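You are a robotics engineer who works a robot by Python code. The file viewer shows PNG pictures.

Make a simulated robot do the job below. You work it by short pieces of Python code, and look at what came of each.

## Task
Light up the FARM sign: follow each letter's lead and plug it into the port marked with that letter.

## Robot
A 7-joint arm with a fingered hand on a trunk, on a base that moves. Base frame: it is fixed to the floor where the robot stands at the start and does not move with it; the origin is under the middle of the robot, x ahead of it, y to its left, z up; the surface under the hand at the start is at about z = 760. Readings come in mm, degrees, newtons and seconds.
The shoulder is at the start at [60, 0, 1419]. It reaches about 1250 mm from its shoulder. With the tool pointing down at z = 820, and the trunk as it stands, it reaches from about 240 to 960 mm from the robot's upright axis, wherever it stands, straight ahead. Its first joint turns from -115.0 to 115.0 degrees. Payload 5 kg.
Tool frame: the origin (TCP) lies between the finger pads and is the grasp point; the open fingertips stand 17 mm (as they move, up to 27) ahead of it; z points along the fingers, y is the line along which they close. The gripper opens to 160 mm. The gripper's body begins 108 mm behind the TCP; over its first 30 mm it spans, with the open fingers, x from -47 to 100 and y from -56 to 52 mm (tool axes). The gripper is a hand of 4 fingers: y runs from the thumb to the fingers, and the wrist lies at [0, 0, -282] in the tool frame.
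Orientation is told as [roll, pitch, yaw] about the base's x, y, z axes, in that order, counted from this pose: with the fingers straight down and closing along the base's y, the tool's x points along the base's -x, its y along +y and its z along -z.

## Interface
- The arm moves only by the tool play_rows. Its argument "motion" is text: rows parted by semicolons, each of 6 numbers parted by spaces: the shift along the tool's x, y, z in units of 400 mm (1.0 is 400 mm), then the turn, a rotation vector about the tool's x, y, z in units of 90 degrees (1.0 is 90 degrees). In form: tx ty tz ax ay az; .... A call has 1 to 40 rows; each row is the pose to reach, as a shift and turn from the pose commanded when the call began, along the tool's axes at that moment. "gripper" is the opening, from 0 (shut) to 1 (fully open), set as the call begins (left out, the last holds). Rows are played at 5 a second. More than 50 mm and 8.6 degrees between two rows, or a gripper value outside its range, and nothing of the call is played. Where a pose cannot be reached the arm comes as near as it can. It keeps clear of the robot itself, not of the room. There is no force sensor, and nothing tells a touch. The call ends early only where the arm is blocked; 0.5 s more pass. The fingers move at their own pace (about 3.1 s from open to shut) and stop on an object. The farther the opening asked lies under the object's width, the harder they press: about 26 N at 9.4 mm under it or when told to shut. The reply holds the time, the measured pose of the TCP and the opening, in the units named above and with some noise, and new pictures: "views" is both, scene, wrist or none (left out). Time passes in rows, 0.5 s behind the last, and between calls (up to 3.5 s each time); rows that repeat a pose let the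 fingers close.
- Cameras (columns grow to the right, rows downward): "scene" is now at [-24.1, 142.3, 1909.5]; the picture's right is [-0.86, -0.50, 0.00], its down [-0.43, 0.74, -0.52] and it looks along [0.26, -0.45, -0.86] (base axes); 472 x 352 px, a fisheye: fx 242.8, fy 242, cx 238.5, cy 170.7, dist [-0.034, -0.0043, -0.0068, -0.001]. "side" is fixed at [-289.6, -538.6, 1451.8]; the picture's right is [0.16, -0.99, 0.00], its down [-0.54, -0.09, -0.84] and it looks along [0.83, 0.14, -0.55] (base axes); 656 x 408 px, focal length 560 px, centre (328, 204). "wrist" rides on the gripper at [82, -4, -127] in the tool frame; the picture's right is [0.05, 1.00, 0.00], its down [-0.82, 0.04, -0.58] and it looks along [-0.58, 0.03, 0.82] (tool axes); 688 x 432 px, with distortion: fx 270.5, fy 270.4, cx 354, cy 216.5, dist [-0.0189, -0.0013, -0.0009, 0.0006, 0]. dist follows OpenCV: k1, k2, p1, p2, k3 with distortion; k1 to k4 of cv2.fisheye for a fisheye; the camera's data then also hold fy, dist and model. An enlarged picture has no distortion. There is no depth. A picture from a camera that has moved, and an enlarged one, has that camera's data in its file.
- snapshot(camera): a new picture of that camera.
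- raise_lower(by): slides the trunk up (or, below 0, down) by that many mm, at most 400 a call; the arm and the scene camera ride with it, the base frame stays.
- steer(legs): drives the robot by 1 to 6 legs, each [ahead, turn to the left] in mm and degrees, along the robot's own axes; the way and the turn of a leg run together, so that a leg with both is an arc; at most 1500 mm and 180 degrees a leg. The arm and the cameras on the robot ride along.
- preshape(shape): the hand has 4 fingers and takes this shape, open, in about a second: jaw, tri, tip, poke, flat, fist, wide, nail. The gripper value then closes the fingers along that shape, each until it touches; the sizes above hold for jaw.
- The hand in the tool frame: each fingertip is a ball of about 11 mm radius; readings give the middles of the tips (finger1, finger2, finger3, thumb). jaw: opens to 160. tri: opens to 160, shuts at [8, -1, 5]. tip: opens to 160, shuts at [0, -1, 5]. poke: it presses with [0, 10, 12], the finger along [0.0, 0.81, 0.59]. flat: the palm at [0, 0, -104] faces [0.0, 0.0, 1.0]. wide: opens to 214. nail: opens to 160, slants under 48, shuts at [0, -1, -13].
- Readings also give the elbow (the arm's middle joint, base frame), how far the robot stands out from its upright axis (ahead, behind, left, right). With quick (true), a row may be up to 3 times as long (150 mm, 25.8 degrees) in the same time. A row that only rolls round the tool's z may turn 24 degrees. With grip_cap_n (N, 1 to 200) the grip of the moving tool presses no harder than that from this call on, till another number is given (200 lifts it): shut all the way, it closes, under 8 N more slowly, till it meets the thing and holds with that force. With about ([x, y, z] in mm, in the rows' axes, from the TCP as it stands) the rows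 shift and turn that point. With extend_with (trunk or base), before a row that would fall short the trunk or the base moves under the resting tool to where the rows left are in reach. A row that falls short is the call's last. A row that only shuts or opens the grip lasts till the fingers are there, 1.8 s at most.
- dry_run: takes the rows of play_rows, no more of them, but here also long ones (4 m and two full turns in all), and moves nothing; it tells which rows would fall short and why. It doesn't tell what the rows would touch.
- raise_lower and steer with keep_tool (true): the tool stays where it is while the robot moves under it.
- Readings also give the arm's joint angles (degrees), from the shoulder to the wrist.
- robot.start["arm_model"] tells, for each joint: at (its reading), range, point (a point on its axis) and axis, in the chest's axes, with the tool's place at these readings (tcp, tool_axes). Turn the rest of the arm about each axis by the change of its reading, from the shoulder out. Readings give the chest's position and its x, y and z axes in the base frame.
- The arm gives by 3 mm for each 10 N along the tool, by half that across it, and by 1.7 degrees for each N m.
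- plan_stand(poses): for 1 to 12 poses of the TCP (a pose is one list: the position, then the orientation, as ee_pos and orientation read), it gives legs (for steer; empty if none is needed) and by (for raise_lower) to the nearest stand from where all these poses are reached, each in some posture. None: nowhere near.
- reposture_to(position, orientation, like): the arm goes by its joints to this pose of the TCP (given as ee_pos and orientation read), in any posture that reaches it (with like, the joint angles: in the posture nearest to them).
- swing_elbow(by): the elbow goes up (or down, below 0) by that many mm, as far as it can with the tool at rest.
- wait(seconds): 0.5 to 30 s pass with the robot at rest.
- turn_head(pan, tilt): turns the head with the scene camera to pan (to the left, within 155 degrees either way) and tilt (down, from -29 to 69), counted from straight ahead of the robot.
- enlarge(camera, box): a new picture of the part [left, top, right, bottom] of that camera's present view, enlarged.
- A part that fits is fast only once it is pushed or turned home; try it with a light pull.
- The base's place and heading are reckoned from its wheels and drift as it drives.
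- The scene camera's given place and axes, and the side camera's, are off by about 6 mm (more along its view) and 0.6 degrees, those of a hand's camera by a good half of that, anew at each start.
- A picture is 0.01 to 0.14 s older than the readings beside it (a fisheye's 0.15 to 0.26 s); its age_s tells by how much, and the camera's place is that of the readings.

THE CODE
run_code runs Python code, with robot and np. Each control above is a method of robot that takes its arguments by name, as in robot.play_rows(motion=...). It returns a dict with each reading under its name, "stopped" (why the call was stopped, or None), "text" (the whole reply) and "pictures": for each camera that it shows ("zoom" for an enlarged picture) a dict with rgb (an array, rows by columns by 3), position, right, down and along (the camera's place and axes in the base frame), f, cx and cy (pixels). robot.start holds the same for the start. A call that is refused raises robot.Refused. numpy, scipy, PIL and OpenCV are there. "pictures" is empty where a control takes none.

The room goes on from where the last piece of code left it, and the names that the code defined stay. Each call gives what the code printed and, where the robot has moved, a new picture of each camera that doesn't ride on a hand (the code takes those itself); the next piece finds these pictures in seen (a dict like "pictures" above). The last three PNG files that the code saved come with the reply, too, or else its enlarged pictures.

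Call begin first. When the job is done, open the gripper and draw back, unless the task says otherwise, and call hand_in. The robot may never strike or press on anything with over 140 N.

Request:
begin()

```text
The code runs in /workdir/runs/start0.
clock: 0.0
ee_pos: [500.8, 333.4, 1102.2]
orientation: [0.0, 0.0, 0.0]
grip_width: 160.0
shape: jaw
fingertips: [[30.1, 90.1, 7.3], [0.3, 89.9, 7.3], [-30.3, 90.6, 7.1], [0.0, -92.0, 3.8]]
joint angles: [-34.1, 36.9, 3.7, 120.3, -5.8, 23.0, -47.7]
elbow: [335.1, 190.2, 1794.7]
trunk travel left (down, up): [-774.0, 216.0]
robot x, y, heading: [-2.4, -0.2, 0.1]
stands out: [568.0, 310.0, 437.0, 350.0]
chest position: [-0.8, 0.1, 1418.6]
chest axes: [[1.0, 0.0, -0.0001], [0.0, 1.0, -0.0002], [0.0001, 0.0002, 1.0]]
head pan, tilt: [-59.8, 58.9]
at 0 s; pictures: scene, side
```

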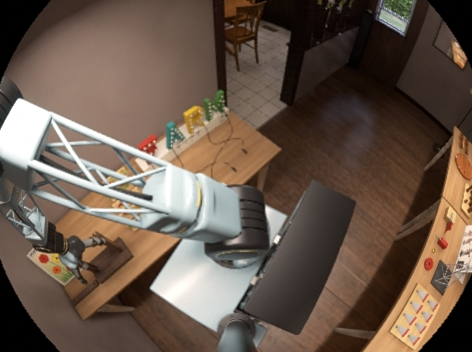

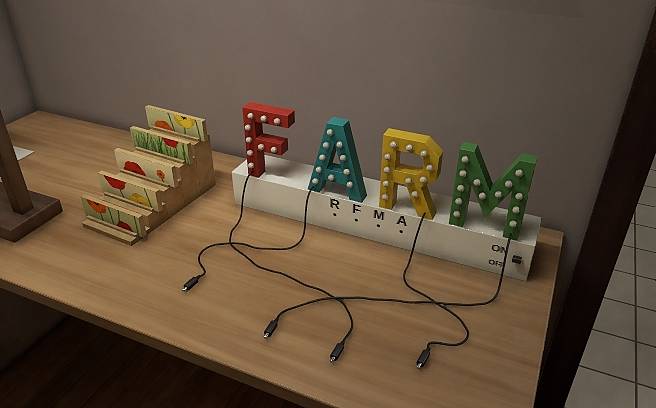

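```python
from PIL import Image
import cv2, json
print({k:(v if k not in('pictures',) else list(v.keys())) for k,v in robot.start.items()})
def sv(p,name):
    Image.fromarray(p['rgb'] if isinstance(p,dict) else p).save(name)
z=robot.enlarge(camera='side',box=[300,170,440,260]); sv(z['pictures']['zoom'],'a.png')
print({k:v for k,v in z['pictures']['zoom'].items() if k!='rgb'}, z['pictures']['zoom']['rgb'].shape)
z=robot.enlarge(camera='side',box=[160,170,560,400]); sv(z['pictures']['zoom'],'b.png')
z=robot.enlarge(camera='side',box=[460,210,560,300]); sv(z['pictures']['zoom'],'c.png')
```

```text
{'stopped': None, 'text': 'clock: 0.0\nee_pos: [500.8, 333.4, 1102.2]\norientation: [0.0, 0.0, 0.0]\ngrip_width: 160.0\nshape: jaw\nfingertips: [[30.1, 90.1, 7.3], [0.3, 89.9, 7.3], [-30.3, 90.6, 7.1], [0.0, -92.0, 3.8]]\njoint angles: [-34.1, 36.9, 3.7, 120.3, -5.8, 23.0, -47.7]\nelbow: [335.1, 190.2, 1794.7]\ntrunk travel left (down, up): [-774.0, 216.0]\nrobot x, y, heading: [-2.4, -0.2, 0.1]\nstands out: [568.0, 310.0, 437.0, 350.0]\nchest position: [-0.8, 0.1, 1418.6]\nchest axes: [[1.0, 0.0, -0.0001], [0.0, 1.0, -0.0002], [0.0001, 0.0002, 1.0]]\nhead pan, tilt: [-59.8, 58.9]', 'clock': 0.0, 'ee_pos': [500.8, 333.4, 1102.2], 'orientation': [0.0, 0.0, 0.0], 'grip_width': 160.0, 'shape': 'jaw', 'fingertips': [[30.1, 90.1, 7.3], [0.3, 89.9, 7.3], [-30.3, 90.6, 7.1], [0.0, -92.0, 3.8]], 'joint angles': [-34.1, 36.9, 3.7, 120.3, -5.8, 23.0, -47.7], 'elbow': [335.1, 190.2, 1794.7], 'trunk travel left (down, up)': [-774.0, 216.0], 'robot x, y, heading': [-2.4, -0.2, 0.1], 'stands out': [568.0, 310.0, 437.0, 350.0], 'chest position': [-0.8, 0.1, 1418.6], 'chest axes': [[1.0, 0.0, -0.0001], [0.0, 1.0, -0.0002], [0.0001, 0.0002, 1.0]], 'head pan, tilt': [-59.8, 58.9], 'pictures': ['scene',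 'wrist', 'side'], 'arm_model': {'at': [-34.06, 36.88, 3.73, 120.33, -5.75, 22.96, -47.66], 'range': [[-112.0, 112.0], [-18.0, 155.0], [-147.0, 147.0], [2.0, 147.0], [-164.0, 164.0], [-115.0, 115.0], [-172.0, 172.0]], 'point': [[59.9, -0.3, -99.9], [59.9, -0.3, 0.1], [134.4, 50.0, 119.9], [335.1, 189.0, 373.6], [409.8, 251.2, 254.6], [500.1, 333.6, -33.9], [500.1, 333.6, -103.9]], 'axis': [[0.0001, 0.0002, -1.0], [-0.56, 0.8285, 0.0002], [0.4971, 0.3359, 0.8], [-0.602, 0.7976, 0.0392], [0.2884, 0.263, -0.9207], [-0.6736, 0.7391, 0.0001], [0.0001, 0.0003, -1.0]], 'slides': [False, False, False, False, False, False, False], 'tcp': [500.2, 333.7, -315.6], 'tool_axes': [[-1.0, 0.0, -0.0001], [0.0, 1.0, 0.0003], [0.0001, 0.0003, -1.0]]}}
{'position': array([-289.6, -538.6, 1451.8]), 'right': array([ 0.1615, -0.9869,  0.    ]), 'down': array([-0.5379, -0.088 , -0.8384]), 'along': array([ 0.8274,  0.1354, -0.5451]), 'f': 2540.9, 'cx': 137.6, 'cy': 154.1, 'age_s': 0.087} (408, 656, 3)
at 0 s; pictures: a.png, b.png, c.png
```

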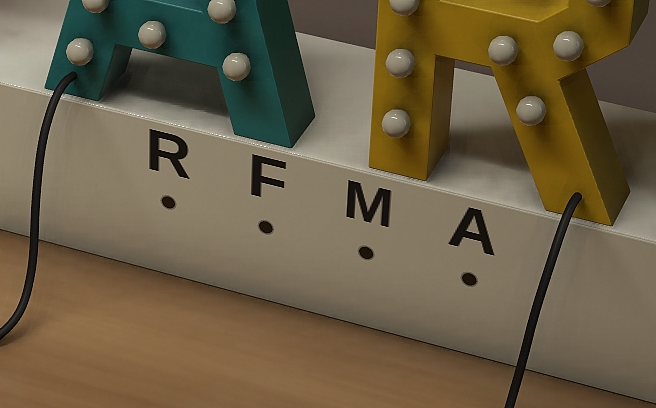

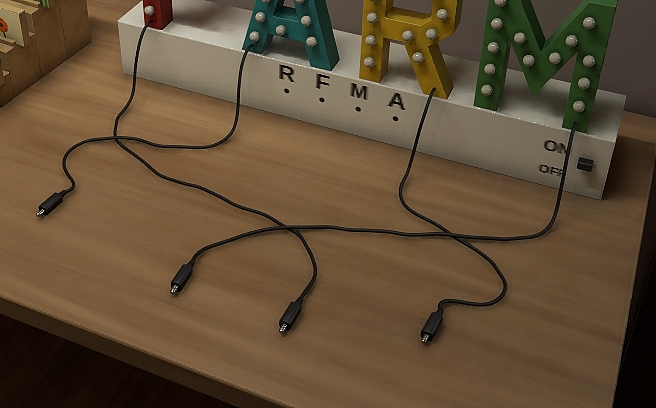

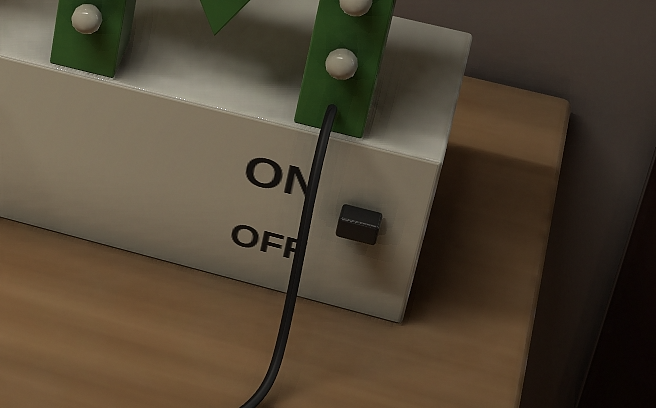

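```python
def ray(p,u,v):
    x=(u-p['cx'])/p['f']; y=(v-p['cy'])/p.get('fy',p['f'])
    if 'dist' in p and p['dist'] is not None:
        K=np.array([[p['f'],0,p['cx']],[0,p.get('fy',p['f']),p['cy']],[0,0,1]])
        pts=np.array([[[u,v]]],float)
        if len(p['dist'])==4:
            x,y=cv2.fisheye.undistortPoints(pts,K,np.array(p['dist'],float))[0,0]
        else:
            x,y=cv2.undistortPoints(pts,K,np.array(p['dist'],float))[0,0]
    d=np.array(p['right'])*x+np.array(p['down'])*y+np.array(p['along'])
    return np.array(p['position'],float),d/np.linalg.norm(d)
def onz(p,u,v,z):
    o,d=ray(p,u,v); return o+d*(z-o[2])/d[2]
S=robot.start['pictures']['side']
for k,p in robot.start['pictures'].items(): print(k,{a:b for a,b in p.items() if a!='rgb'})
for n,(u,v) in dict(A=(190,284),M=(270,328),F=(338,351),R=(424,356),boxL=(234,203),boxR=(527,280),tabfront1=(0,281),tabfront2=(300,402),tabR=(537,407),tabBR=(563,234)).items():
    print(n,onz(S,u,v,760).round())
z=robot.enlarge(camera='side',box=[170,230,280,300]); sv(z['pictures']['zoom'],'a.png')
z=robot.enlarge(camera='side',box=[250,280,370,370]); sv(z['pictures']['zoom'],'b.png')
z=robot.enlarge(camera='side',box=[380,270,500,380]); sv(z['pictures']['zoom'],'c.png')
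```

```text
scene {'position': array([ -24.1,  142.3, 1909.5]), 'right': array([-8.640e-01, -5.035e-01,  2.000e-04]), 'down': array([-0.4312,  0.7398, -0.5165]), 'along': array([ 0.2599, -0.4464, -0.8563]), 'f': 242.8, 'cx': 238.5, 'cy': 170.7, 'fy': 242.0, 'dist': array([-0.034 , -0.0043, -0.0068, -0.001 ]), 'model': 'fisheye', 'age_s': 0.217}
wrist {'position': array([ 417.3,  331. , 1230.5]), 'right': array([-0.0517,  0.9987, -0.0016]), 'down': array([0.8151, 0.0431, 0.5778]), 'along': array([ 0.577 ,  0.0285, -0.8162]), 'f': 270.5, 'cx': 354.0, 'cy': 216.5, 'fy': 270.4, 'dist': array([-0.0189, -0.0013, -0.0009,  0.0006,  0.    ]), 'model': 'radial', 'age_s': 0.077}
side {'position': array([-289.6, -538.6, 1451.8]), 'right': array([ 0.1615, -0.9869,  0.    ]), 'down': array([-0.5379, -0.088 , -0.8384]), 'along': array([ 0.8274,  0.1354, -0.5451]), 'f': 560.5, 'cx': 328.0, 'cy': 204.0, 'age_s': 0.087}
A [ 450. -158.  760.]
M [ 365. -332.  760.]
F [ 334. -453.  760.]
R [ 346. -590.  760.]
boxL [ 730. -155.  760.]
boxR [ 563. -777.  760.]
tabfront1 [401. 196. 760.]
tabfront2 [ 228. -412.  760.]
tabR [ 275. -754.  760.]
tabBR [ 726. -871.  760.]
at 0 s; pictures: a.png, b.png, c.png
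```

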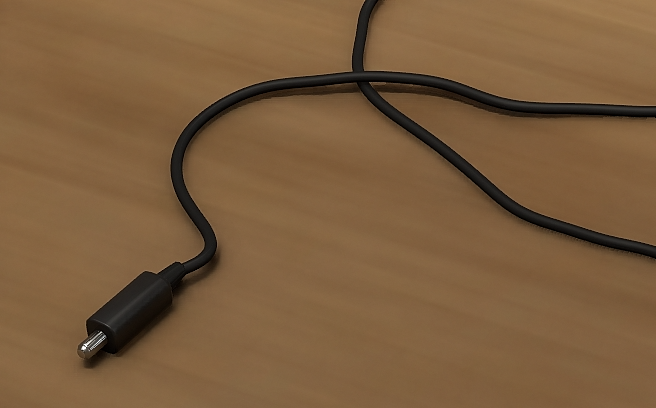

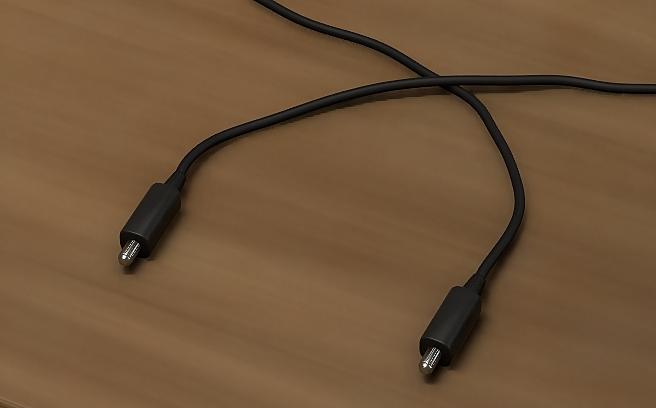

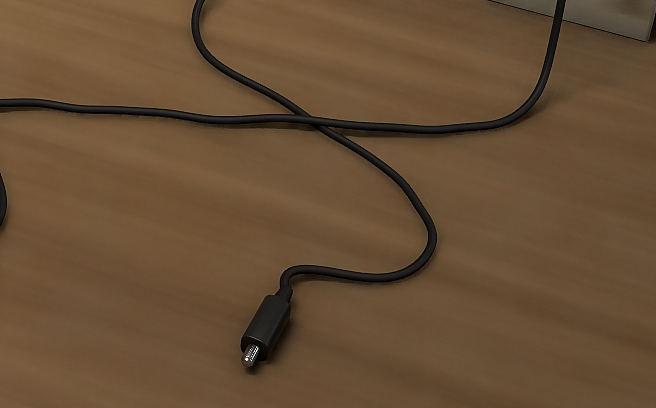

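```python
from scipy.spatial.transform import Rotation as Rot
R0=np.diag([-1.,1,-1])
def Rof(o): return Rot.from_euler('xyz',o,degrees=True).as_matrix()@R0
def oof(R): return Rot.from_matrix(R@R0.T).as_euler('xyz',degrees=True)
def show(r,keys=('clock','ee_pos','orientation','grip_width','fingertips','joint angles','stopped')):
    print(' | '.join(f"{k}: {r.get(k)}" for k in keys))
r=robot.preshape(shape='tip'); show(r)
w=robot.snapshot(camera='wrist'); a=w['pictures']['wrist']['rgb']
r=robot.play_rows(motion='0 0 0 0 0 0',gripper=0.2); show(r)
r=robot.wait(seconds=1.5); show(r)
w=robot.snapshot(camera='wrist'); b=w['pictures']['wrist']['rgb']
r=robot.preshape(shape='nail'); show(r)
r=robot.play_rows(motion='0 0 0 0 0 0',gripper=0.2); show(r)
r=robot.wait(seconds=1.5); show(r)
w=robot.snapshot(camera='wrist'); c=w['pictures']['wrist']['rgb']
sv(a,'a.png');sv(b,'b.png');sv(c,'c.png')
print(r['text'])
```

```text
clock: 0.9 | ee_pos: [500.8, 333.4, 1102.3] | orientation: [0.0, 0.0, 0.0] | grip_width: 160.0 | fingertips: [[30.1, 124.4, -13.9], [0.3, 89.9, 7.3], [-30.2, 124.3, -13.5], [-0.3, -92.4, 3.8]] | joint angles: [-34.0, 36.9, 3.7, 120.3, -5.7, 22.9, -47.7] | stopped: None
clock: 4.2 | ee_pos: [500.8, 333.4, 1102.2] | orientation: [0.0, 0.0, 0.0] | grip_width: 33.9 | fingertips: [[30.1, 124.0, -14.6], [-0.1, 25.7, 6.7], [-29.4, 123.3, -14.9], [-0.2, -29.0, 4.1]] | joint angles: [-34.1, 36.9, 3.7, 120.3, -5.8, 23.0, -47.7] | stopped: None
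clock: 5.8 | ee_pos: [500.8, 333.4, 1102.2] | orientation: [0.0, 0.0, 0.0] | grip_width: 33.4 | fingertips: [[29.7, 125.2, -15.1], [0.2, 26.8, 6.3], [-30.7, 125.2, -14.6], [-0.2, -29.0, 4.1]] | joint angles: [-34.1, 36.9, 3.7, 120.3, -5.8, 23.0, -47.7] | stopped: None
clock: 6.7 | ee_pos: [500.8, 333.4, 1102.3] | orientation: [0.0, 0.0, 0.0] | grip_width: 159.7 | fingertips: [[29.7, 125.2, -15.1], [-0.6, 89.7, 6.7], [-30.7, 125.2, -14.6], [0.2, -88.2, 5.1]] | joint angles: [-34.1, 36.9, 3.7, 120.3, -5.8, 23.0, -47.7] | stopped: None
clock: 9.8 | ee_pos: [500.8, 333.4, 1102.2] | orientation: [0.0, 0.0, 0.0] | grip_width: 34.2 | fingertips: [[30.0, 122.3, -13.0], [-0.5, 25.5, -11.5], [-30.4, 122.6, -12.8], [-0.2, -31.9, -14.3]] | joint angles: [-34.1, 36.9, 3.7, 120.3, -5.8, 23.0, -47.7] | stopped: None
clock: 11.3 | ee_pos: [500.8, 333.4, 1102.2] | orientation: [0.0, 0.0, 0.0] | grip_width: 32.1 | fingertips: [[30.3, 122.2, -12.4], [0.4, 26.2, -11.5], [-30.4, 121.7, -13.3], [-0.4, -29.3, -14.8]] | joint angles: [-34.1, 36.9, 3.7, 120.3, -5.8, 23.0, -47.7] | stopped: None
clock: 11.3
ee_pos: [500.8, 333.4, 1102.2]
orientation: [0.0, 0.0, 0.0]
grip_width: 32.1
shape: nail
fingertips: [[30.3, 122.2, -12.4], [0.4, 26.2, -11.5], [-30.4, 121.7, -13.3], [-0.4, -29.3, -14.8]]
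joint angles: [-34.1, 36.9, 3.7, 120.3, -5.8, 23.0, -47.7]
elbow: [335.1, 190.2, 1794.7]
trunk travel left (down, up): [-774.0, 216.0]
robot x, y, heading: [-2.4, -0.2, 0.1]
stands out: [568.0, 310.0, 472.0, 350.0]
chest position: [-0.8, 0.1, 1418.6]
chest axes: [[1.0, 0.0, -0.0001], [0.0, 1.0, -0.0002], [0.0001, 0.0002, 1.0]]
head pan, tilt: [-59.8, 58.9]
at 11 s; pictures: scene, side, a.png, b.png, c.png
```

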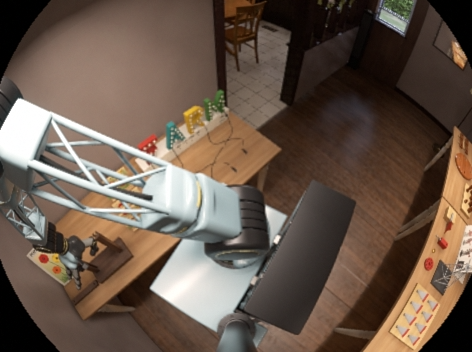

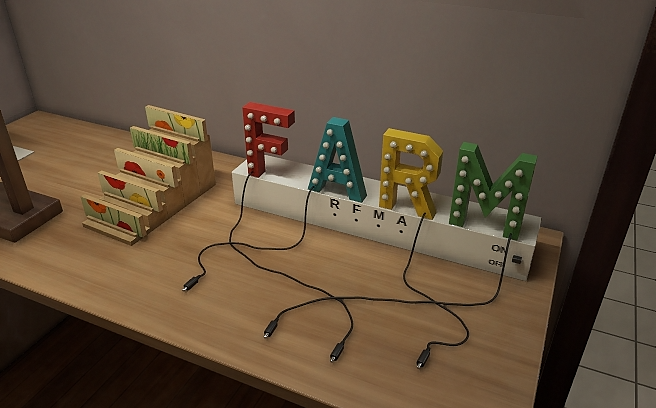

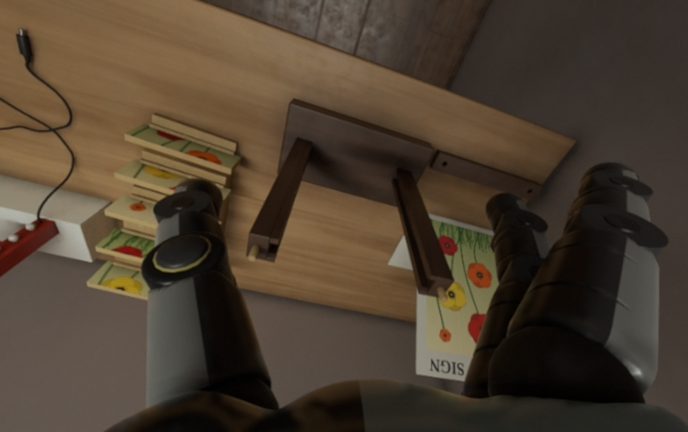

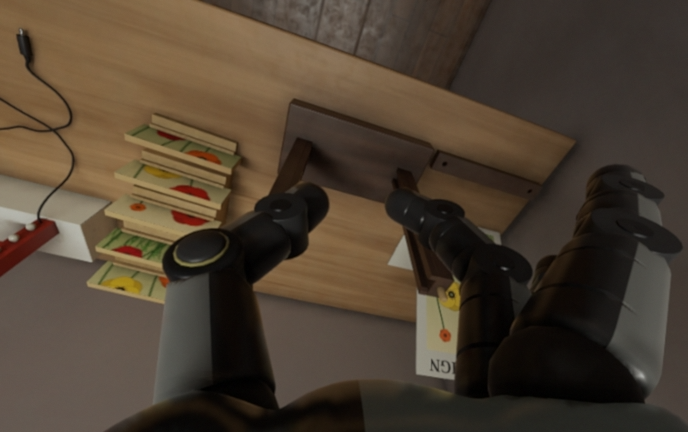

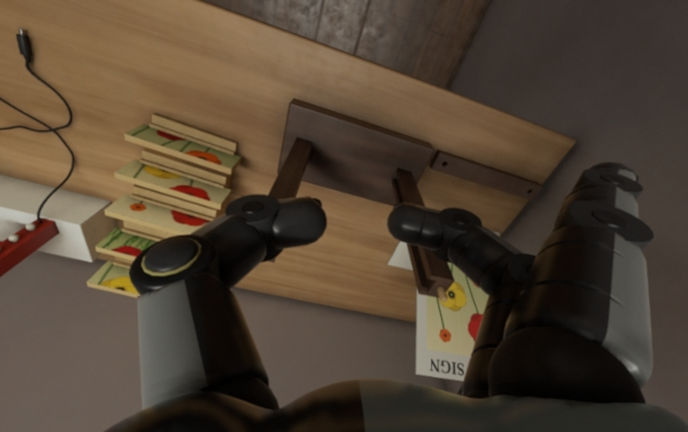

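```python
from scipy.spatial.transform import Slerp
cmd={'p':np.array([500.8,333.4,1102.2]),'R':Rof([0,0,0])}
last={}
def rows_for(wps,step=40,astep=7,start=None):
    p0,Rs=(cmd['p'],cmd['R']) if start is None else start
    out=[];pp,Rp=p0,Rs
    for (p,R) in wps:
        p=np.array(p,float)
        rv=Rot.from_matrix(Rp.T@R).as_rotvec()
        n=max(1,int(np.ceil(max(np.linalg.norm(p-pp)/step,np.degrees(np.linalg.norm(rv))/astep)-1e-9)))
        for i in range(1,n+1):
            out.append((pp+(p-pp)*i/n, Rp@Rot.from_rotvec(rv*i/n).as_matrix()))
        pp,Rp=p,R
    return out
def fmt(poses):
    p0,Rs=cmd['p'],cmd['R']
    L=[]
    for p,R in poses:
        t=Rs.T@(p-p0)/400; a=Rot.from_matrix(Rs.T@R).as_rotvec(degrees=True)/90
        L.append(' '.join(f'{x:.6f}' for x in [*t,*a]))
    return ';'.join(L)
def play(poses,hold=0,quiet=False,**kw):
    global last
    poses=list(poses)+[poses[-1]]*hold
    while poses:
        ch,poses=poses[:40],poses[40:]
        r=robot.play_rows(motion=fmt(ch),**kw); last=r
        cmd['p'],cmd['R']=np.array(ch[-1][0],float),ch[-1][1]
        e=np.array(r['ee_pos'])-cmd['p']; ea=np.degrees(Rot.from_matrix(Rof(r['orientation'])@cmd['R'].T).magnitude())
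        if r['stopped'] or np.linalg.norm(e)>8 or ea>4:
            print('!!! STOP/short',r['stopped'],e.round(1),round(ea,1)); print(r['text'])
            cmd['p'],cmd['R']=np.array(r['ee_pos']),Rof(r['orientation'])
            raise RuntimeError('short')
    if not quiet: print('t',r['clock'],'pos',r['ee_pos'],'ori',r['orientation'],'err',e.round(1),round(ea,2),'w',r['grip_width'],'q',r['joint angles'])
    return r
def go(p=None,R=None,step=40,astep=7,hold=0,**kw):
    p=cmd['p'] if p is None else p; R=cmd['R'] if R is None else R
    return play(rows_for([(p,R)],step,astep),hold=hold,**kw)
def dry(wps,step=40,astep=7):
    P=rows_for(wps,step,astep)
    if len(P)>40: P=[P[int(round(i))] for i in np.linspace(0,len(P)-1,40)]
    r=robot.dry_run(motion=fmt(P)); print(r['text']); return r
def hand(yaw,tilt=0,roll=0):
    # plug direction yaw; tilt: fingers lean forward; roll: raises the finger (+y) side
    return Rot.from_euler('z',yaw,degrees=True).as_matrix()@Rot.from_euler('x',roll,degrees=True).as_matrix()@Rot.from_euler('y',-tilt,degrees=True).as_matrix()@R0
def snap(c='wrist'): return robot.snapshot(camera=c)['pictures'][c]
def zoom(c,box): return robot.enlarge(camera=c,box=[int(round(b)) for b in box])['pictures']['zoom']
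def proj(p,X):
    X=np.atleast_2d(np.array(X,float))-np.array(p['position'])
    c=np.stack([X@np.array(p['right']),X@np.array(p['down']),X@np.array(p['along'])],1)
    K=np.array([[p['f'],0,p['cx']],[0,p.get('fy',p['f']),p['cy']],[0,0,1]])
    d=p.get('dist')
    if d is not None and len(d)==4:
        return cv2.fisheye.projectPoints(c[None],np.zeros(3),np.zeros(3),K,np.array(d,float))[0][0].squeeze()
    return cv2.projectPoints(c,np.zeros(3),np.zeros(3),K,np.zeros(5) if d is None else np.array(d,float))[0].squeeze()
def tri(obs):
    A=np.zeros((3,3));b=np.zeros(3);rs=[]
    for p,u,v in obs:
        o,d=ray(p,u,v);M=np.eye(3)-np.outer(d,d);A+=M;b+=M@o;rs.append((o,M))
    X=np.linalg.solve(A,b)
    return X,[round(float(np.linalg.norm(M@(X-o))),2) for o,M in rs]
print(hand(0,30).round(2))
r=robot.preshape(shape='tip')
dry([([500,333,1160],Rof([0,0,0])),([450,-100,1130],hand(-15)),([450,-400,1000],hand(-15))])
```

```text
[[-0.87  0.    0.5 ]
 [ 0.    1.    0.  ]
 [-0.5   0.   -0.87]]
every row is in reach
fingertips at the last pose, as now bent (base frame): [[452.0, -274.0, 1014.0], [473.0, -313.0, 994.0], [510.0, -288.0, 1014.0], [426.0, -485.0, 995.0]]
at 12 s; pictures: scene, side
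```

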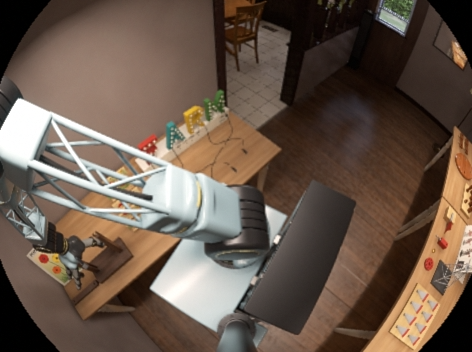

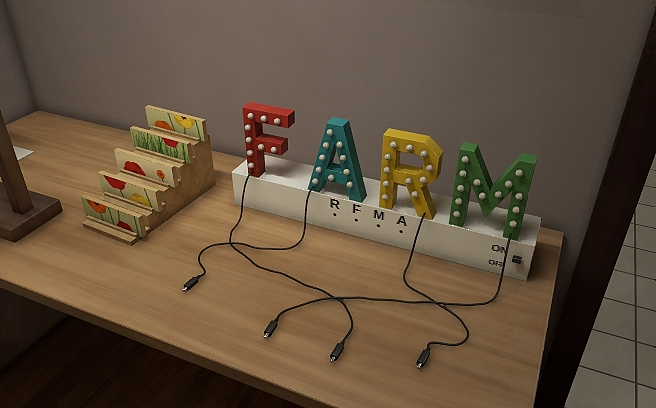

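```python
play(rows_for([([500,333,1160],Rof([0,0,0])),([450,-100,1130],hand(-15)),([450,-400,1000],hand(-15))]),hold=2)
W1=snap(); sv(W1['rgb'][::-1,::-1],'a.png')
r=robot.turn_head(pan=-45,tilt=50)
```

```text
t 17.6 pos [445.9, -396.3, 1000.1] ori [0.2, 0.0, -14.8] err [-4.1  3.7  0.1] 0.28 w 159.9 q [50.9, 48.4, 5.9, 117.9, -17.4, 14.3, -105.2]
at 19 s; pictures: scene, side, a.png
```

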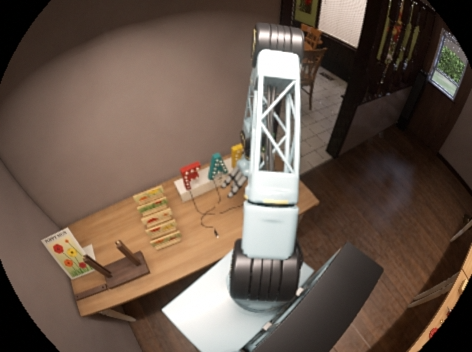

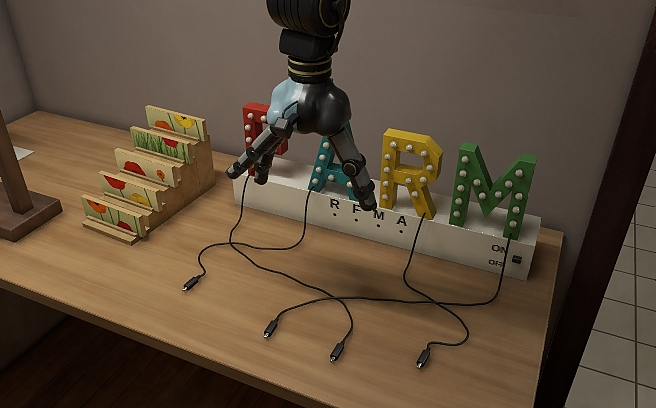

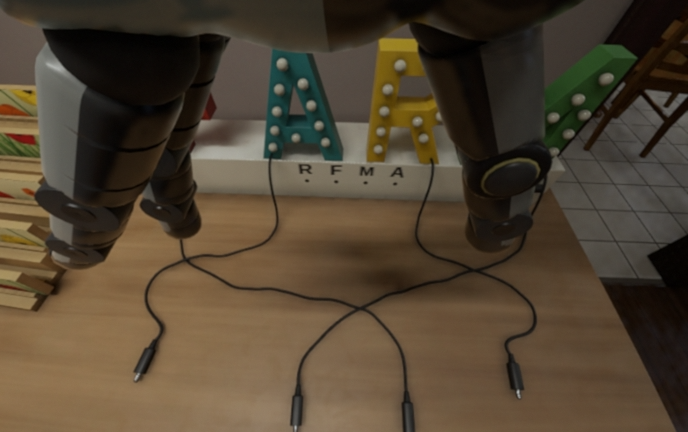

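```python
print(r['text'])
print({k:v for k,v in W1.items() if k!='rgb'})
def svr(p,name): sv(p['rgb'][::-1,::-1].copy(),name)
Z1=zoom('wrist',[688-420,432-210,688-280,432-150]); sv(Z1,'a.png')
print({k:v for k,v in Z1.items() if k!='rgb'},Z1['rgb'].shape)
Z2=zoom('wrist',[688-560,432-410,688-470,432-340]); sv(Z2,'b.png')
```

```text
clock: 18.7
ee_pos: [446.0, -396.3, 1000.1]
orientation: [0.2, 0.0, -14.8]
grip_width: 159.9
shape: tip
fingertips: [[30.3, 122.2, -12.4], [-0.1, 91.1, 5.8], [-29.8, 122.8, -13.0], [-0.3, -92.8, 3.6]]
joint angles: [50.9, 48.4, 5.9, 117.9, -17.4, 14.3, -105.2]
elbow: [317.0, -310.6, 1717.1]
trunk travel left (down, up): [-774.0, 216.0]
robot x, y, heading: [-2.4, -0.2, 0.1]
stands out: [521.0, 310.0, 350.0, 505.0]
chest position: [-0.8, -0.4, 1418.8]
chest axes: [[1.0, 0.0, -0.0001], [0.0, 1.0, 0.0001], [0.0001, -0.0001, 1.0]]
head pan, tilt: [-45.0, 50.0]
{'position': array([ 366. , -380.1, 1127.8]), 'right': array([0.2059, 0.9786, 0.0022]), 'down': array([ 0.7967, -0.169 ,  0.5804]), 'along': array([ 0.5683, -0.1178, -0.8144]), 'f': 270.5, 'cx': 354.0, 'cy': 216.5, 'fy': 270.4, 'dist': array([-0.0189, -0.0013, -0.0009,  0.0006,  0.    ]), 'model': 'radial', 'age_s': 0.087}
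{'position': array([ 366.1, -380. , 1127.8]), 'right': array([0.2059, 0.9786, 0.002 ]), 'down': array([ 0.7967, -0.1689,  0.5803]), 'along': array([ 0.5682, -0.1179, -0.8145]), 'f': 1325.1, 'cx': 422.9, 'cy': 41.9, 'age_s': 0.087} (433, 688, 3)
at 19 s; pictures: a.png, b.png
```

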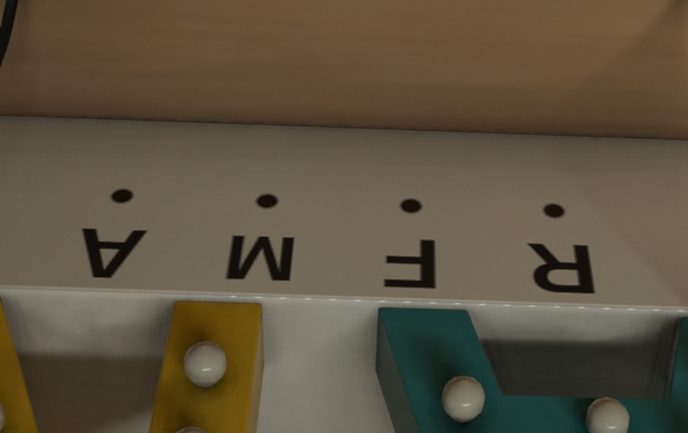

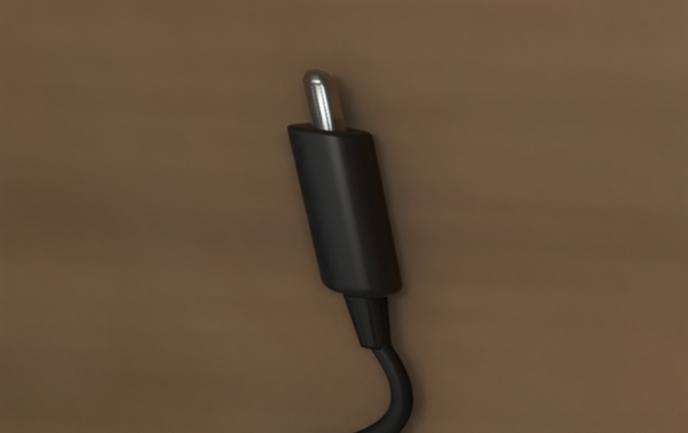

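```python
def sync(r=None):
    r=r or robot.wait(seconds=0.5)
    cmd['p'],cmd['R']=np.array(r['ee_pos']),Rof(r['orientation']); return r
def blob(p,u,v,rad=18):
    g=p['rgb'].astype(float).mean(2)
    for it in range(2):
        u0,v0=int(round(u)),int(round(v))
        ys,xs=np.mgrid[max(0,v0-rad):min(g.shape[0],v0+rad+1),max(0,u0-rad):min(g.shape[1],u0+rad+1)]
        s=g[ys,xs]; bg=np.percentile(s,75); mn=np.percentile(s,2)
        w=np.clip((bg-s)/(bg-mn),0,1); w=np.clip((w-0.3)/0.4,0,1)
        u,v=(w*xs).sum()/w.sum(),(w*ys).sum()/w.sum()
    return u,v,w.sum()
ZS=zoom('side',[300,170,440,260])
ps={'R':(168,202),'F':(266,227),'M':(366,253),'A':(469,279)}
pw={'R':(553,211),'F':(411,206),'M':(267,201),'A':(122,196)}
obsP={k:[] for k in ps}
for k in ps:
    a=blob(ZS,*ps[k],14); b=blob(Z1,*pw[k],16)
    obsP[k].append((Z1,b[0],b[1]))
    X,res=tri([(ZS,a[0],a[1]),(Z1,b[0],b[1])]); print(k,X.round(1),res,np.round(a,1),np.round(b,1))
sync()
go([470,-450,900],hand(-15,30),hold=2)
W2=snap(); svr(W2,'a.png')
```

```text
R [ 676.1 -397.2  792.6] [2.73, 2.73] [167.9 201.9 125.5] [553.5 210.4 215.7]
F [ 662.3 -444.1  793.8] [2.89, 2.89] [265.3 226.8 131. ] [410.6 205.5 217.6]
M [ 649.2 -490.9  794.3] [3.02, 3.02] [365.6 252.4 135.4] [266.6 200.7 218.8]
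A [ 636.5 -537.7  794.5] [3.15, 3.15] [468.8 278.9 144.1] [121.6 195.6 221.2]
t 21.1 pos [472.7, -454.0, 899.7] ori [-0.2, -30.1, -14.9] err [ 2.7 -4.  -0.3] 0.2 w 159.9 q [68.5, 64.6, 12.8, 117.8, -27.1, -24.4, -113.0]
at 21 s; pictures: scene, side, a.png
```

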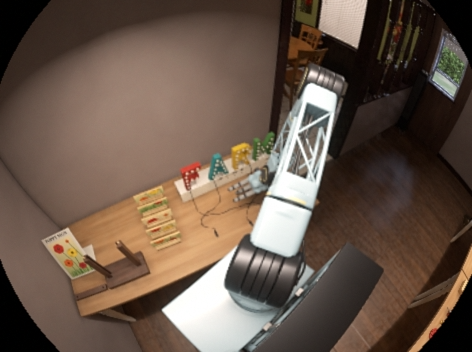

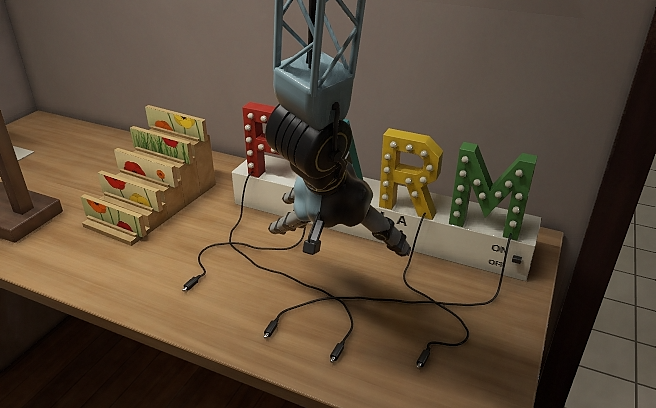

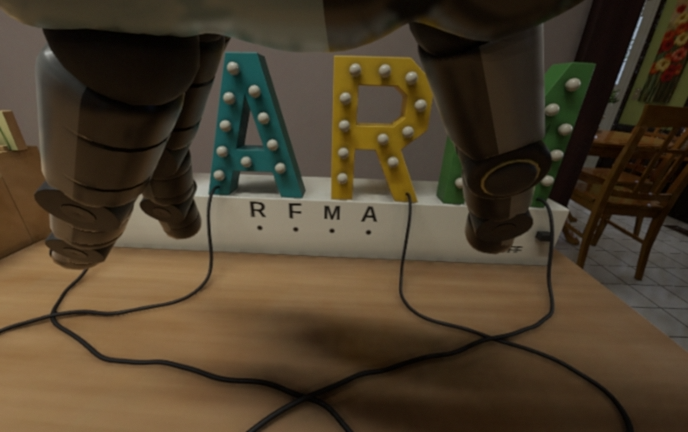

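```python
# recover the true commanded pose
Rm=Rof([0.2,0,-14.8]); pm=np.array([446.0,-396.3,1000.1]); Rc=hand(-15); pc=np.array([450,-400,1000.])
cmd['p']=pc+Rc@Rm.T@(cmd['p']-pm); cmd['R']=Rc@Rm.T@cmd['R']
print(cmd['p'].round(1),oof(cmd['R']).round(2))
PORT={'R':np.array([676.1,-397.2,793.6]),'F':np.array([662.3,-444.1,793.8]),'M':np.array([649.2,-490.9,794.3]),'A':np.array([636.5,-537.7,794.5])}
views=[]
def zoom_at(c,X,half=57,base=None):
    b=base or snap(c); uv=proj(b,X); uv=np.atleast_2d(uv); H,W=b['rgb'].shape[:2]
    lo=uv.min(0)-half*np.array([1,H/W]); hi=uv.max(0)+half*np.array([1,H/W])
    lo=np.maximum(lo,0); hi=np.minimum(hi,[W,H])
    return zoom(c,[lo[0],lo[1],hi[0],hi[1]])
def portview(keys='RFMA',half=22):
    r=robot.wait(seconds=0.5)
    z=zoom_at('wrist',[PORT[k] for k in keys],half)
    o={}
    for k in keys:
        u,v=proj(z,PORT[k]); d=np.linalg.norm(PORT[k]-z['position']); rad=int(8*z['f']/d)
        g=cv2.GaussianBlur(z['rgb'].astype(np.float32).mean(2),(0,0),max(1,1.5*z['f']/d))
        u0,v0=int(u),int(v); s=g[max(0,v0-rad):v0+rad,max(0,u0-rad):u0+rad]; j,i=np.unravel_index(s.argmin(),s.shape)
        b=blob(z,max(0,u0-rad)+i,max(0,v0-rad)+j,int(5.5*z['f']/d)); o[k]=b[:2]
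        print(k,np.round([u,v],1),np.round(b,1),end='; ')
    print()
    views.append((z,o,r)); return z
z=portview(); svr(z,'a.png')
SW=onz(S,517,260,800); print(SW)
z=zoom('wrist',[688-590,432-275,688-480,432-195]); svr(z,'b.png')
print({k:v for k,v in Z2.items() if k!='rgb'})
for n,(u,v,h) in dict(tip=(316,70,767),pinbase=(329,131,767),fl=(288,126,771),fr=(372,134,763),bl=(323,283,771),br=(402,288,763),relief=(375,347,765)).items(): print(n,onz(Z2,u,v,h).round(1))
```

```text
[ 473.7 -454.1  900.1] [ -0.23 -30.   -15.08]
R [589.3 228.5] [579.  247.5 359.6]; F [426.9 219.5] [416.5 240.7 364. ]; M [263.2 212.3] [252.7 234.  367. ]; A [ 98.2 204.8] [ 87.7 226.9 373.1]; 
[ 568.7170877  -752.29295591  800.        ]
{'position': array([ 366.1, -380. , 1127.8]), 'right': array([0.2059, 0.9786, 0.002 ]), 'down': array([ 0.7967, -0.1689,  0.5803]), 'along': array([ 0.5682, -0.1179, -0.8145]), 'f': 1585.2, 'cx': 1426.6, 'cy': 1168.9, 'age_s': 0.087}
tip [ 328.1 -583.3  767. ]
pinbase [ 337.1 -586.6  767. ]
fl [ 335.2 -591.4  771. ]
fr [ 339.  -581.1  763. ]
bl [ 359.7 -600.6  771. ]
br [ 363.7 -590.4  763. ]
relief [ 372.1 -600.8  765. ]
at 22 s; pictures: scene, side, a.png, b.png
```

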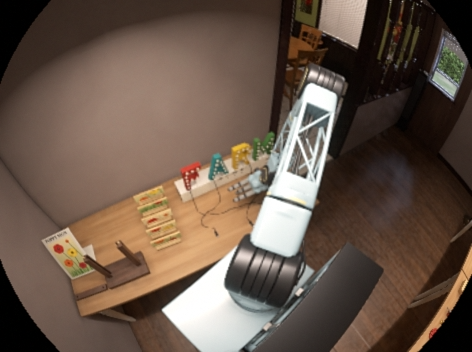

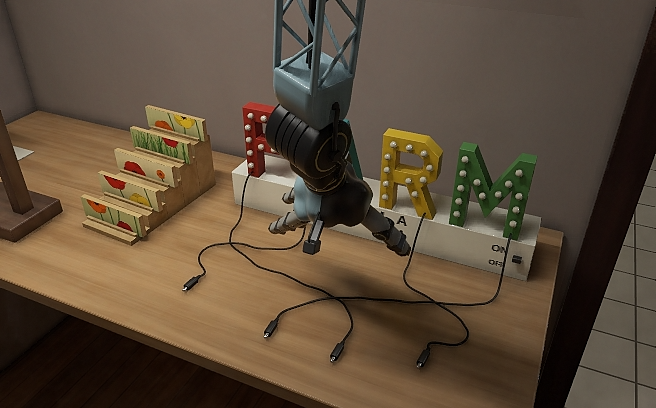

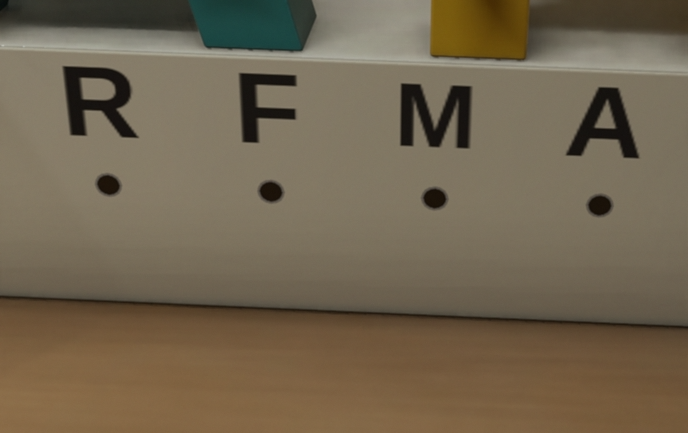

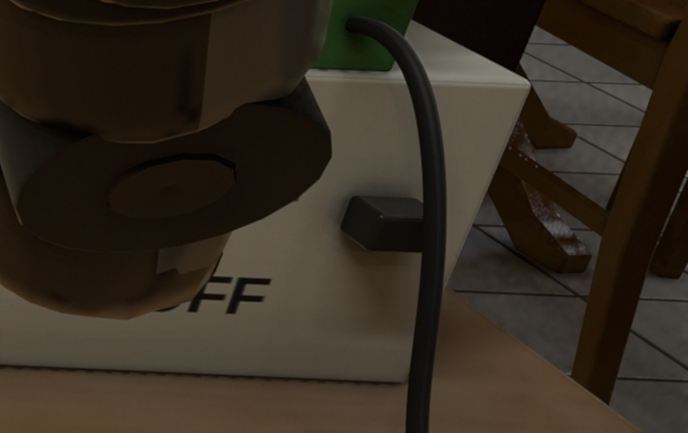

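```python
views.append((Z1,{k:obsP[k][0][1:] for k in 'RFMA'},None))
go([450,-700,850],hand(-15,45),hold=2)
W=snap(); svr(W,'a.png')
z=zoom_at('wrist',[575,-735,800],57); svr(z,'b.png'); ZSW=z
go([520,-520,850],hand(10,40,10),hold=2)
z=portview(); svr(z,'c.png')
```

```text
t 24.6 pos [448.9, -696.9, 851.0] ori [0.0, -45.0, -15.0] err [-1.1  3.1  1. ] 0.0 w 159.9 q [82.4, 78.9, 12.7, 85.0, -83.5, -28.4, -69.3]
t 26.3 pos [519.7, -520.4, 850.8] ori [12.9, -39.5, 1.6] err [-0.3 -0.4  0.8] 0.28 w 159.9 q [68.8, 75.9, 6.2, 89.6, -108.3, -37.4, -50.6]
R [591.4 227.8] [603.9 253.  313.6]; F [451.5 220.9] [463.  249.9 401.3]; M [288.7 215. ] [299.9 246.3 501.4]; A [ 97.4 207.6] [109.3 241.9 640.6];
at 27 s; pictures: scene, side, a.png, b.png, c.png
```

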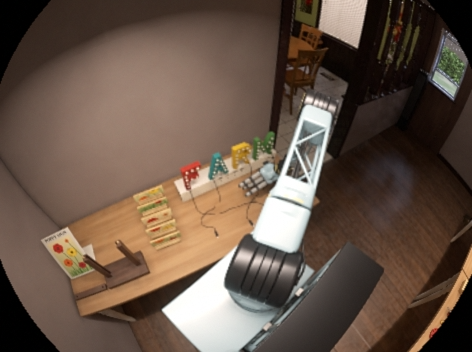

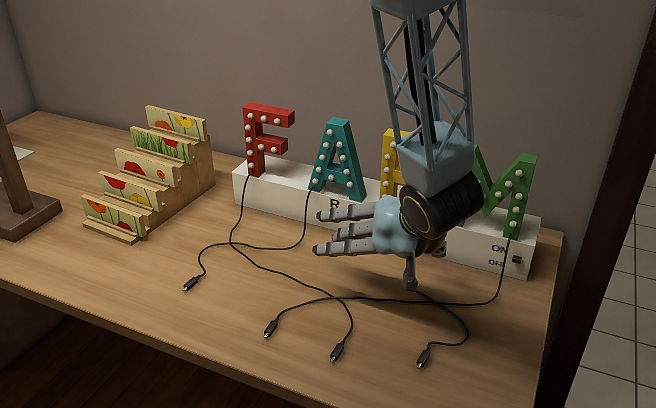

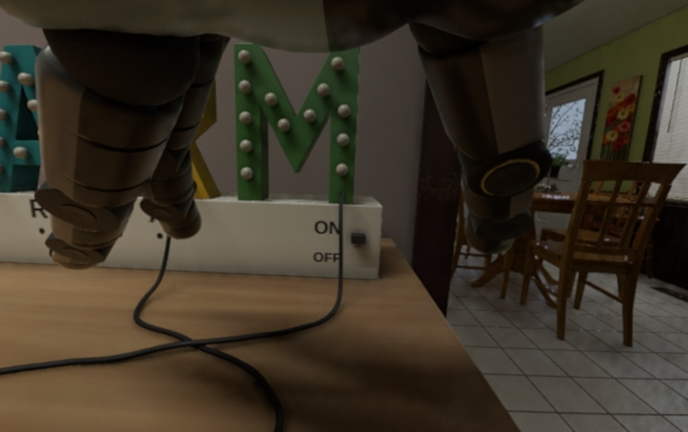

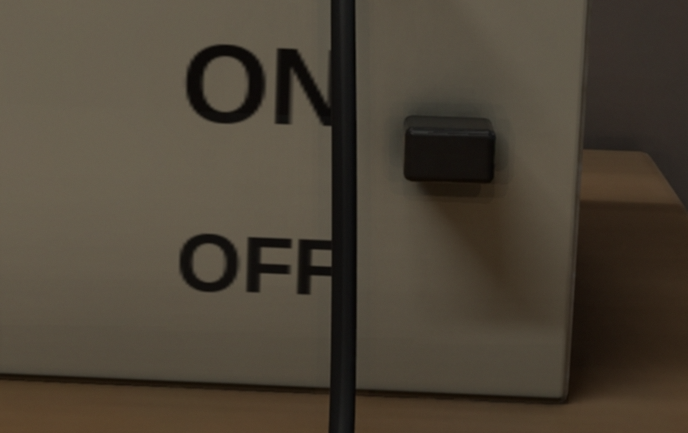

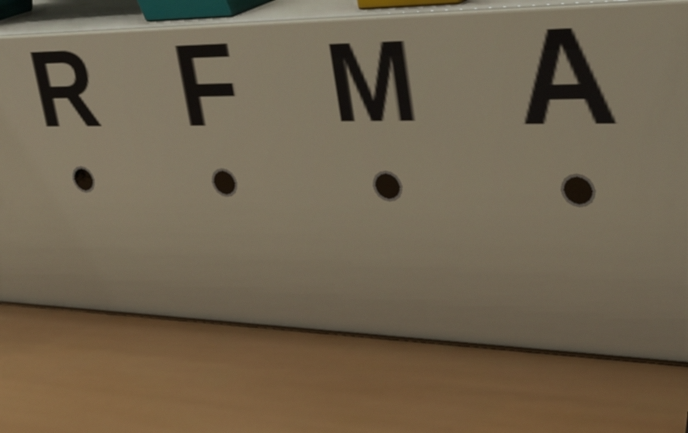

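```python
RZ180=np.diag([-1.,-1,1])
def hf(yaw,tilt=0,roll=0):
    # camera on top/front; roll>0 raises the idle fingers (right side)
    return hand(yaw,tilt,-roll)@RZ180
go([470,-430,950],hand(-15,10),hold=0)
r=go([470,-430,950],hand(-15+20,0),hold=0)
```

```text
t 28.5 pos [468.8, -429.8, 951.2] ori [0.0, -10.0, -15.2] err [-1.2  0.2  1.2] 0.2 w 159.9 q [47.4, 54.4, -2.0, 115.7, -101.2, -7.3, -21.4]
t 29.7 pos [469.0, -429.1, 950.4] ori [0.1, -0.1, 5.2] err [-1.   0.9  0.4] 0.25 w 159.9 q [28.4, 58.3, -22.0, 109.9, -125.0, -23.1, -8.3]
at 30 s; pictures: scene, side
```

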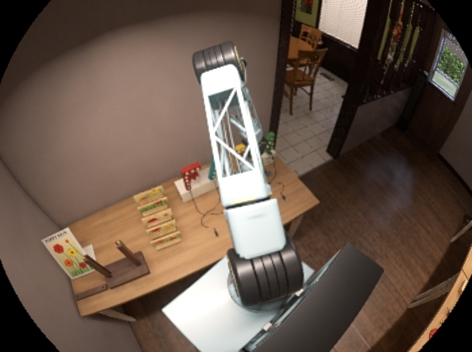

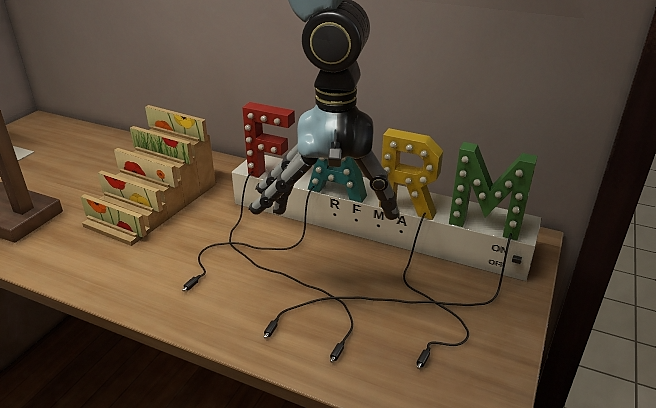

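```python
wps=[([460,-430,950],hand(y)) for y in (-60,-130,-195)]
dry(wps+[([530,-430,860],hf(-15,50))])
play(rows_for(wps))
go([530,-430,860],hf(-15,50),hold=2)
W=snap(); sv(W,'a.png')
z=portview(); sv(z,'b.png')
```

```text
would fall short: row 36, 37, 38 (row 36: joint 5, 7 at its end (1 is at the shoulder); short by 12.0 mm and 6.0 degrees; another posture of the arm reaches the last pose; with extend_with the robot looks for a place from which the rows are in reach)
fingertips at the last pose, as now bent (base frame): [[507.0, -550.0, 892.0], [510.0, -518.0, 857.0], [470.0, -540.0, 846.0], [556.0, -340.0, 858.0]]
t 36.6 pos [459.7, -428.8, 949.9] ori [0.0, -0.1, 167.3] err [-0.3  1.2 -0.1] 2.3 w 159.9 q [4.3, 76.5, -54.5, 111.0, -91.2, -52.4, 172.1]
t 38.7 pos [529.4, -427.6, 862.2] ori [0.2, 49.9, 167.5] err [-0.6  2.4  2.2] 2.35 w 159.9 q [17.3, 87.5, -36.5, 114.9, -27.2, -81.2, 120.8]
R [ 75.3 189. ] [ 96.4 212.1 352.6]; F [255.8 208.7] [277.4 227.9 348.4]; M [434.8 225.5] [456.8 243.4 345.7]; A [612.4 241.8] [634.7 259.1 341.4];
at 39 s; pictures: scene, side, a.png, b.png
```

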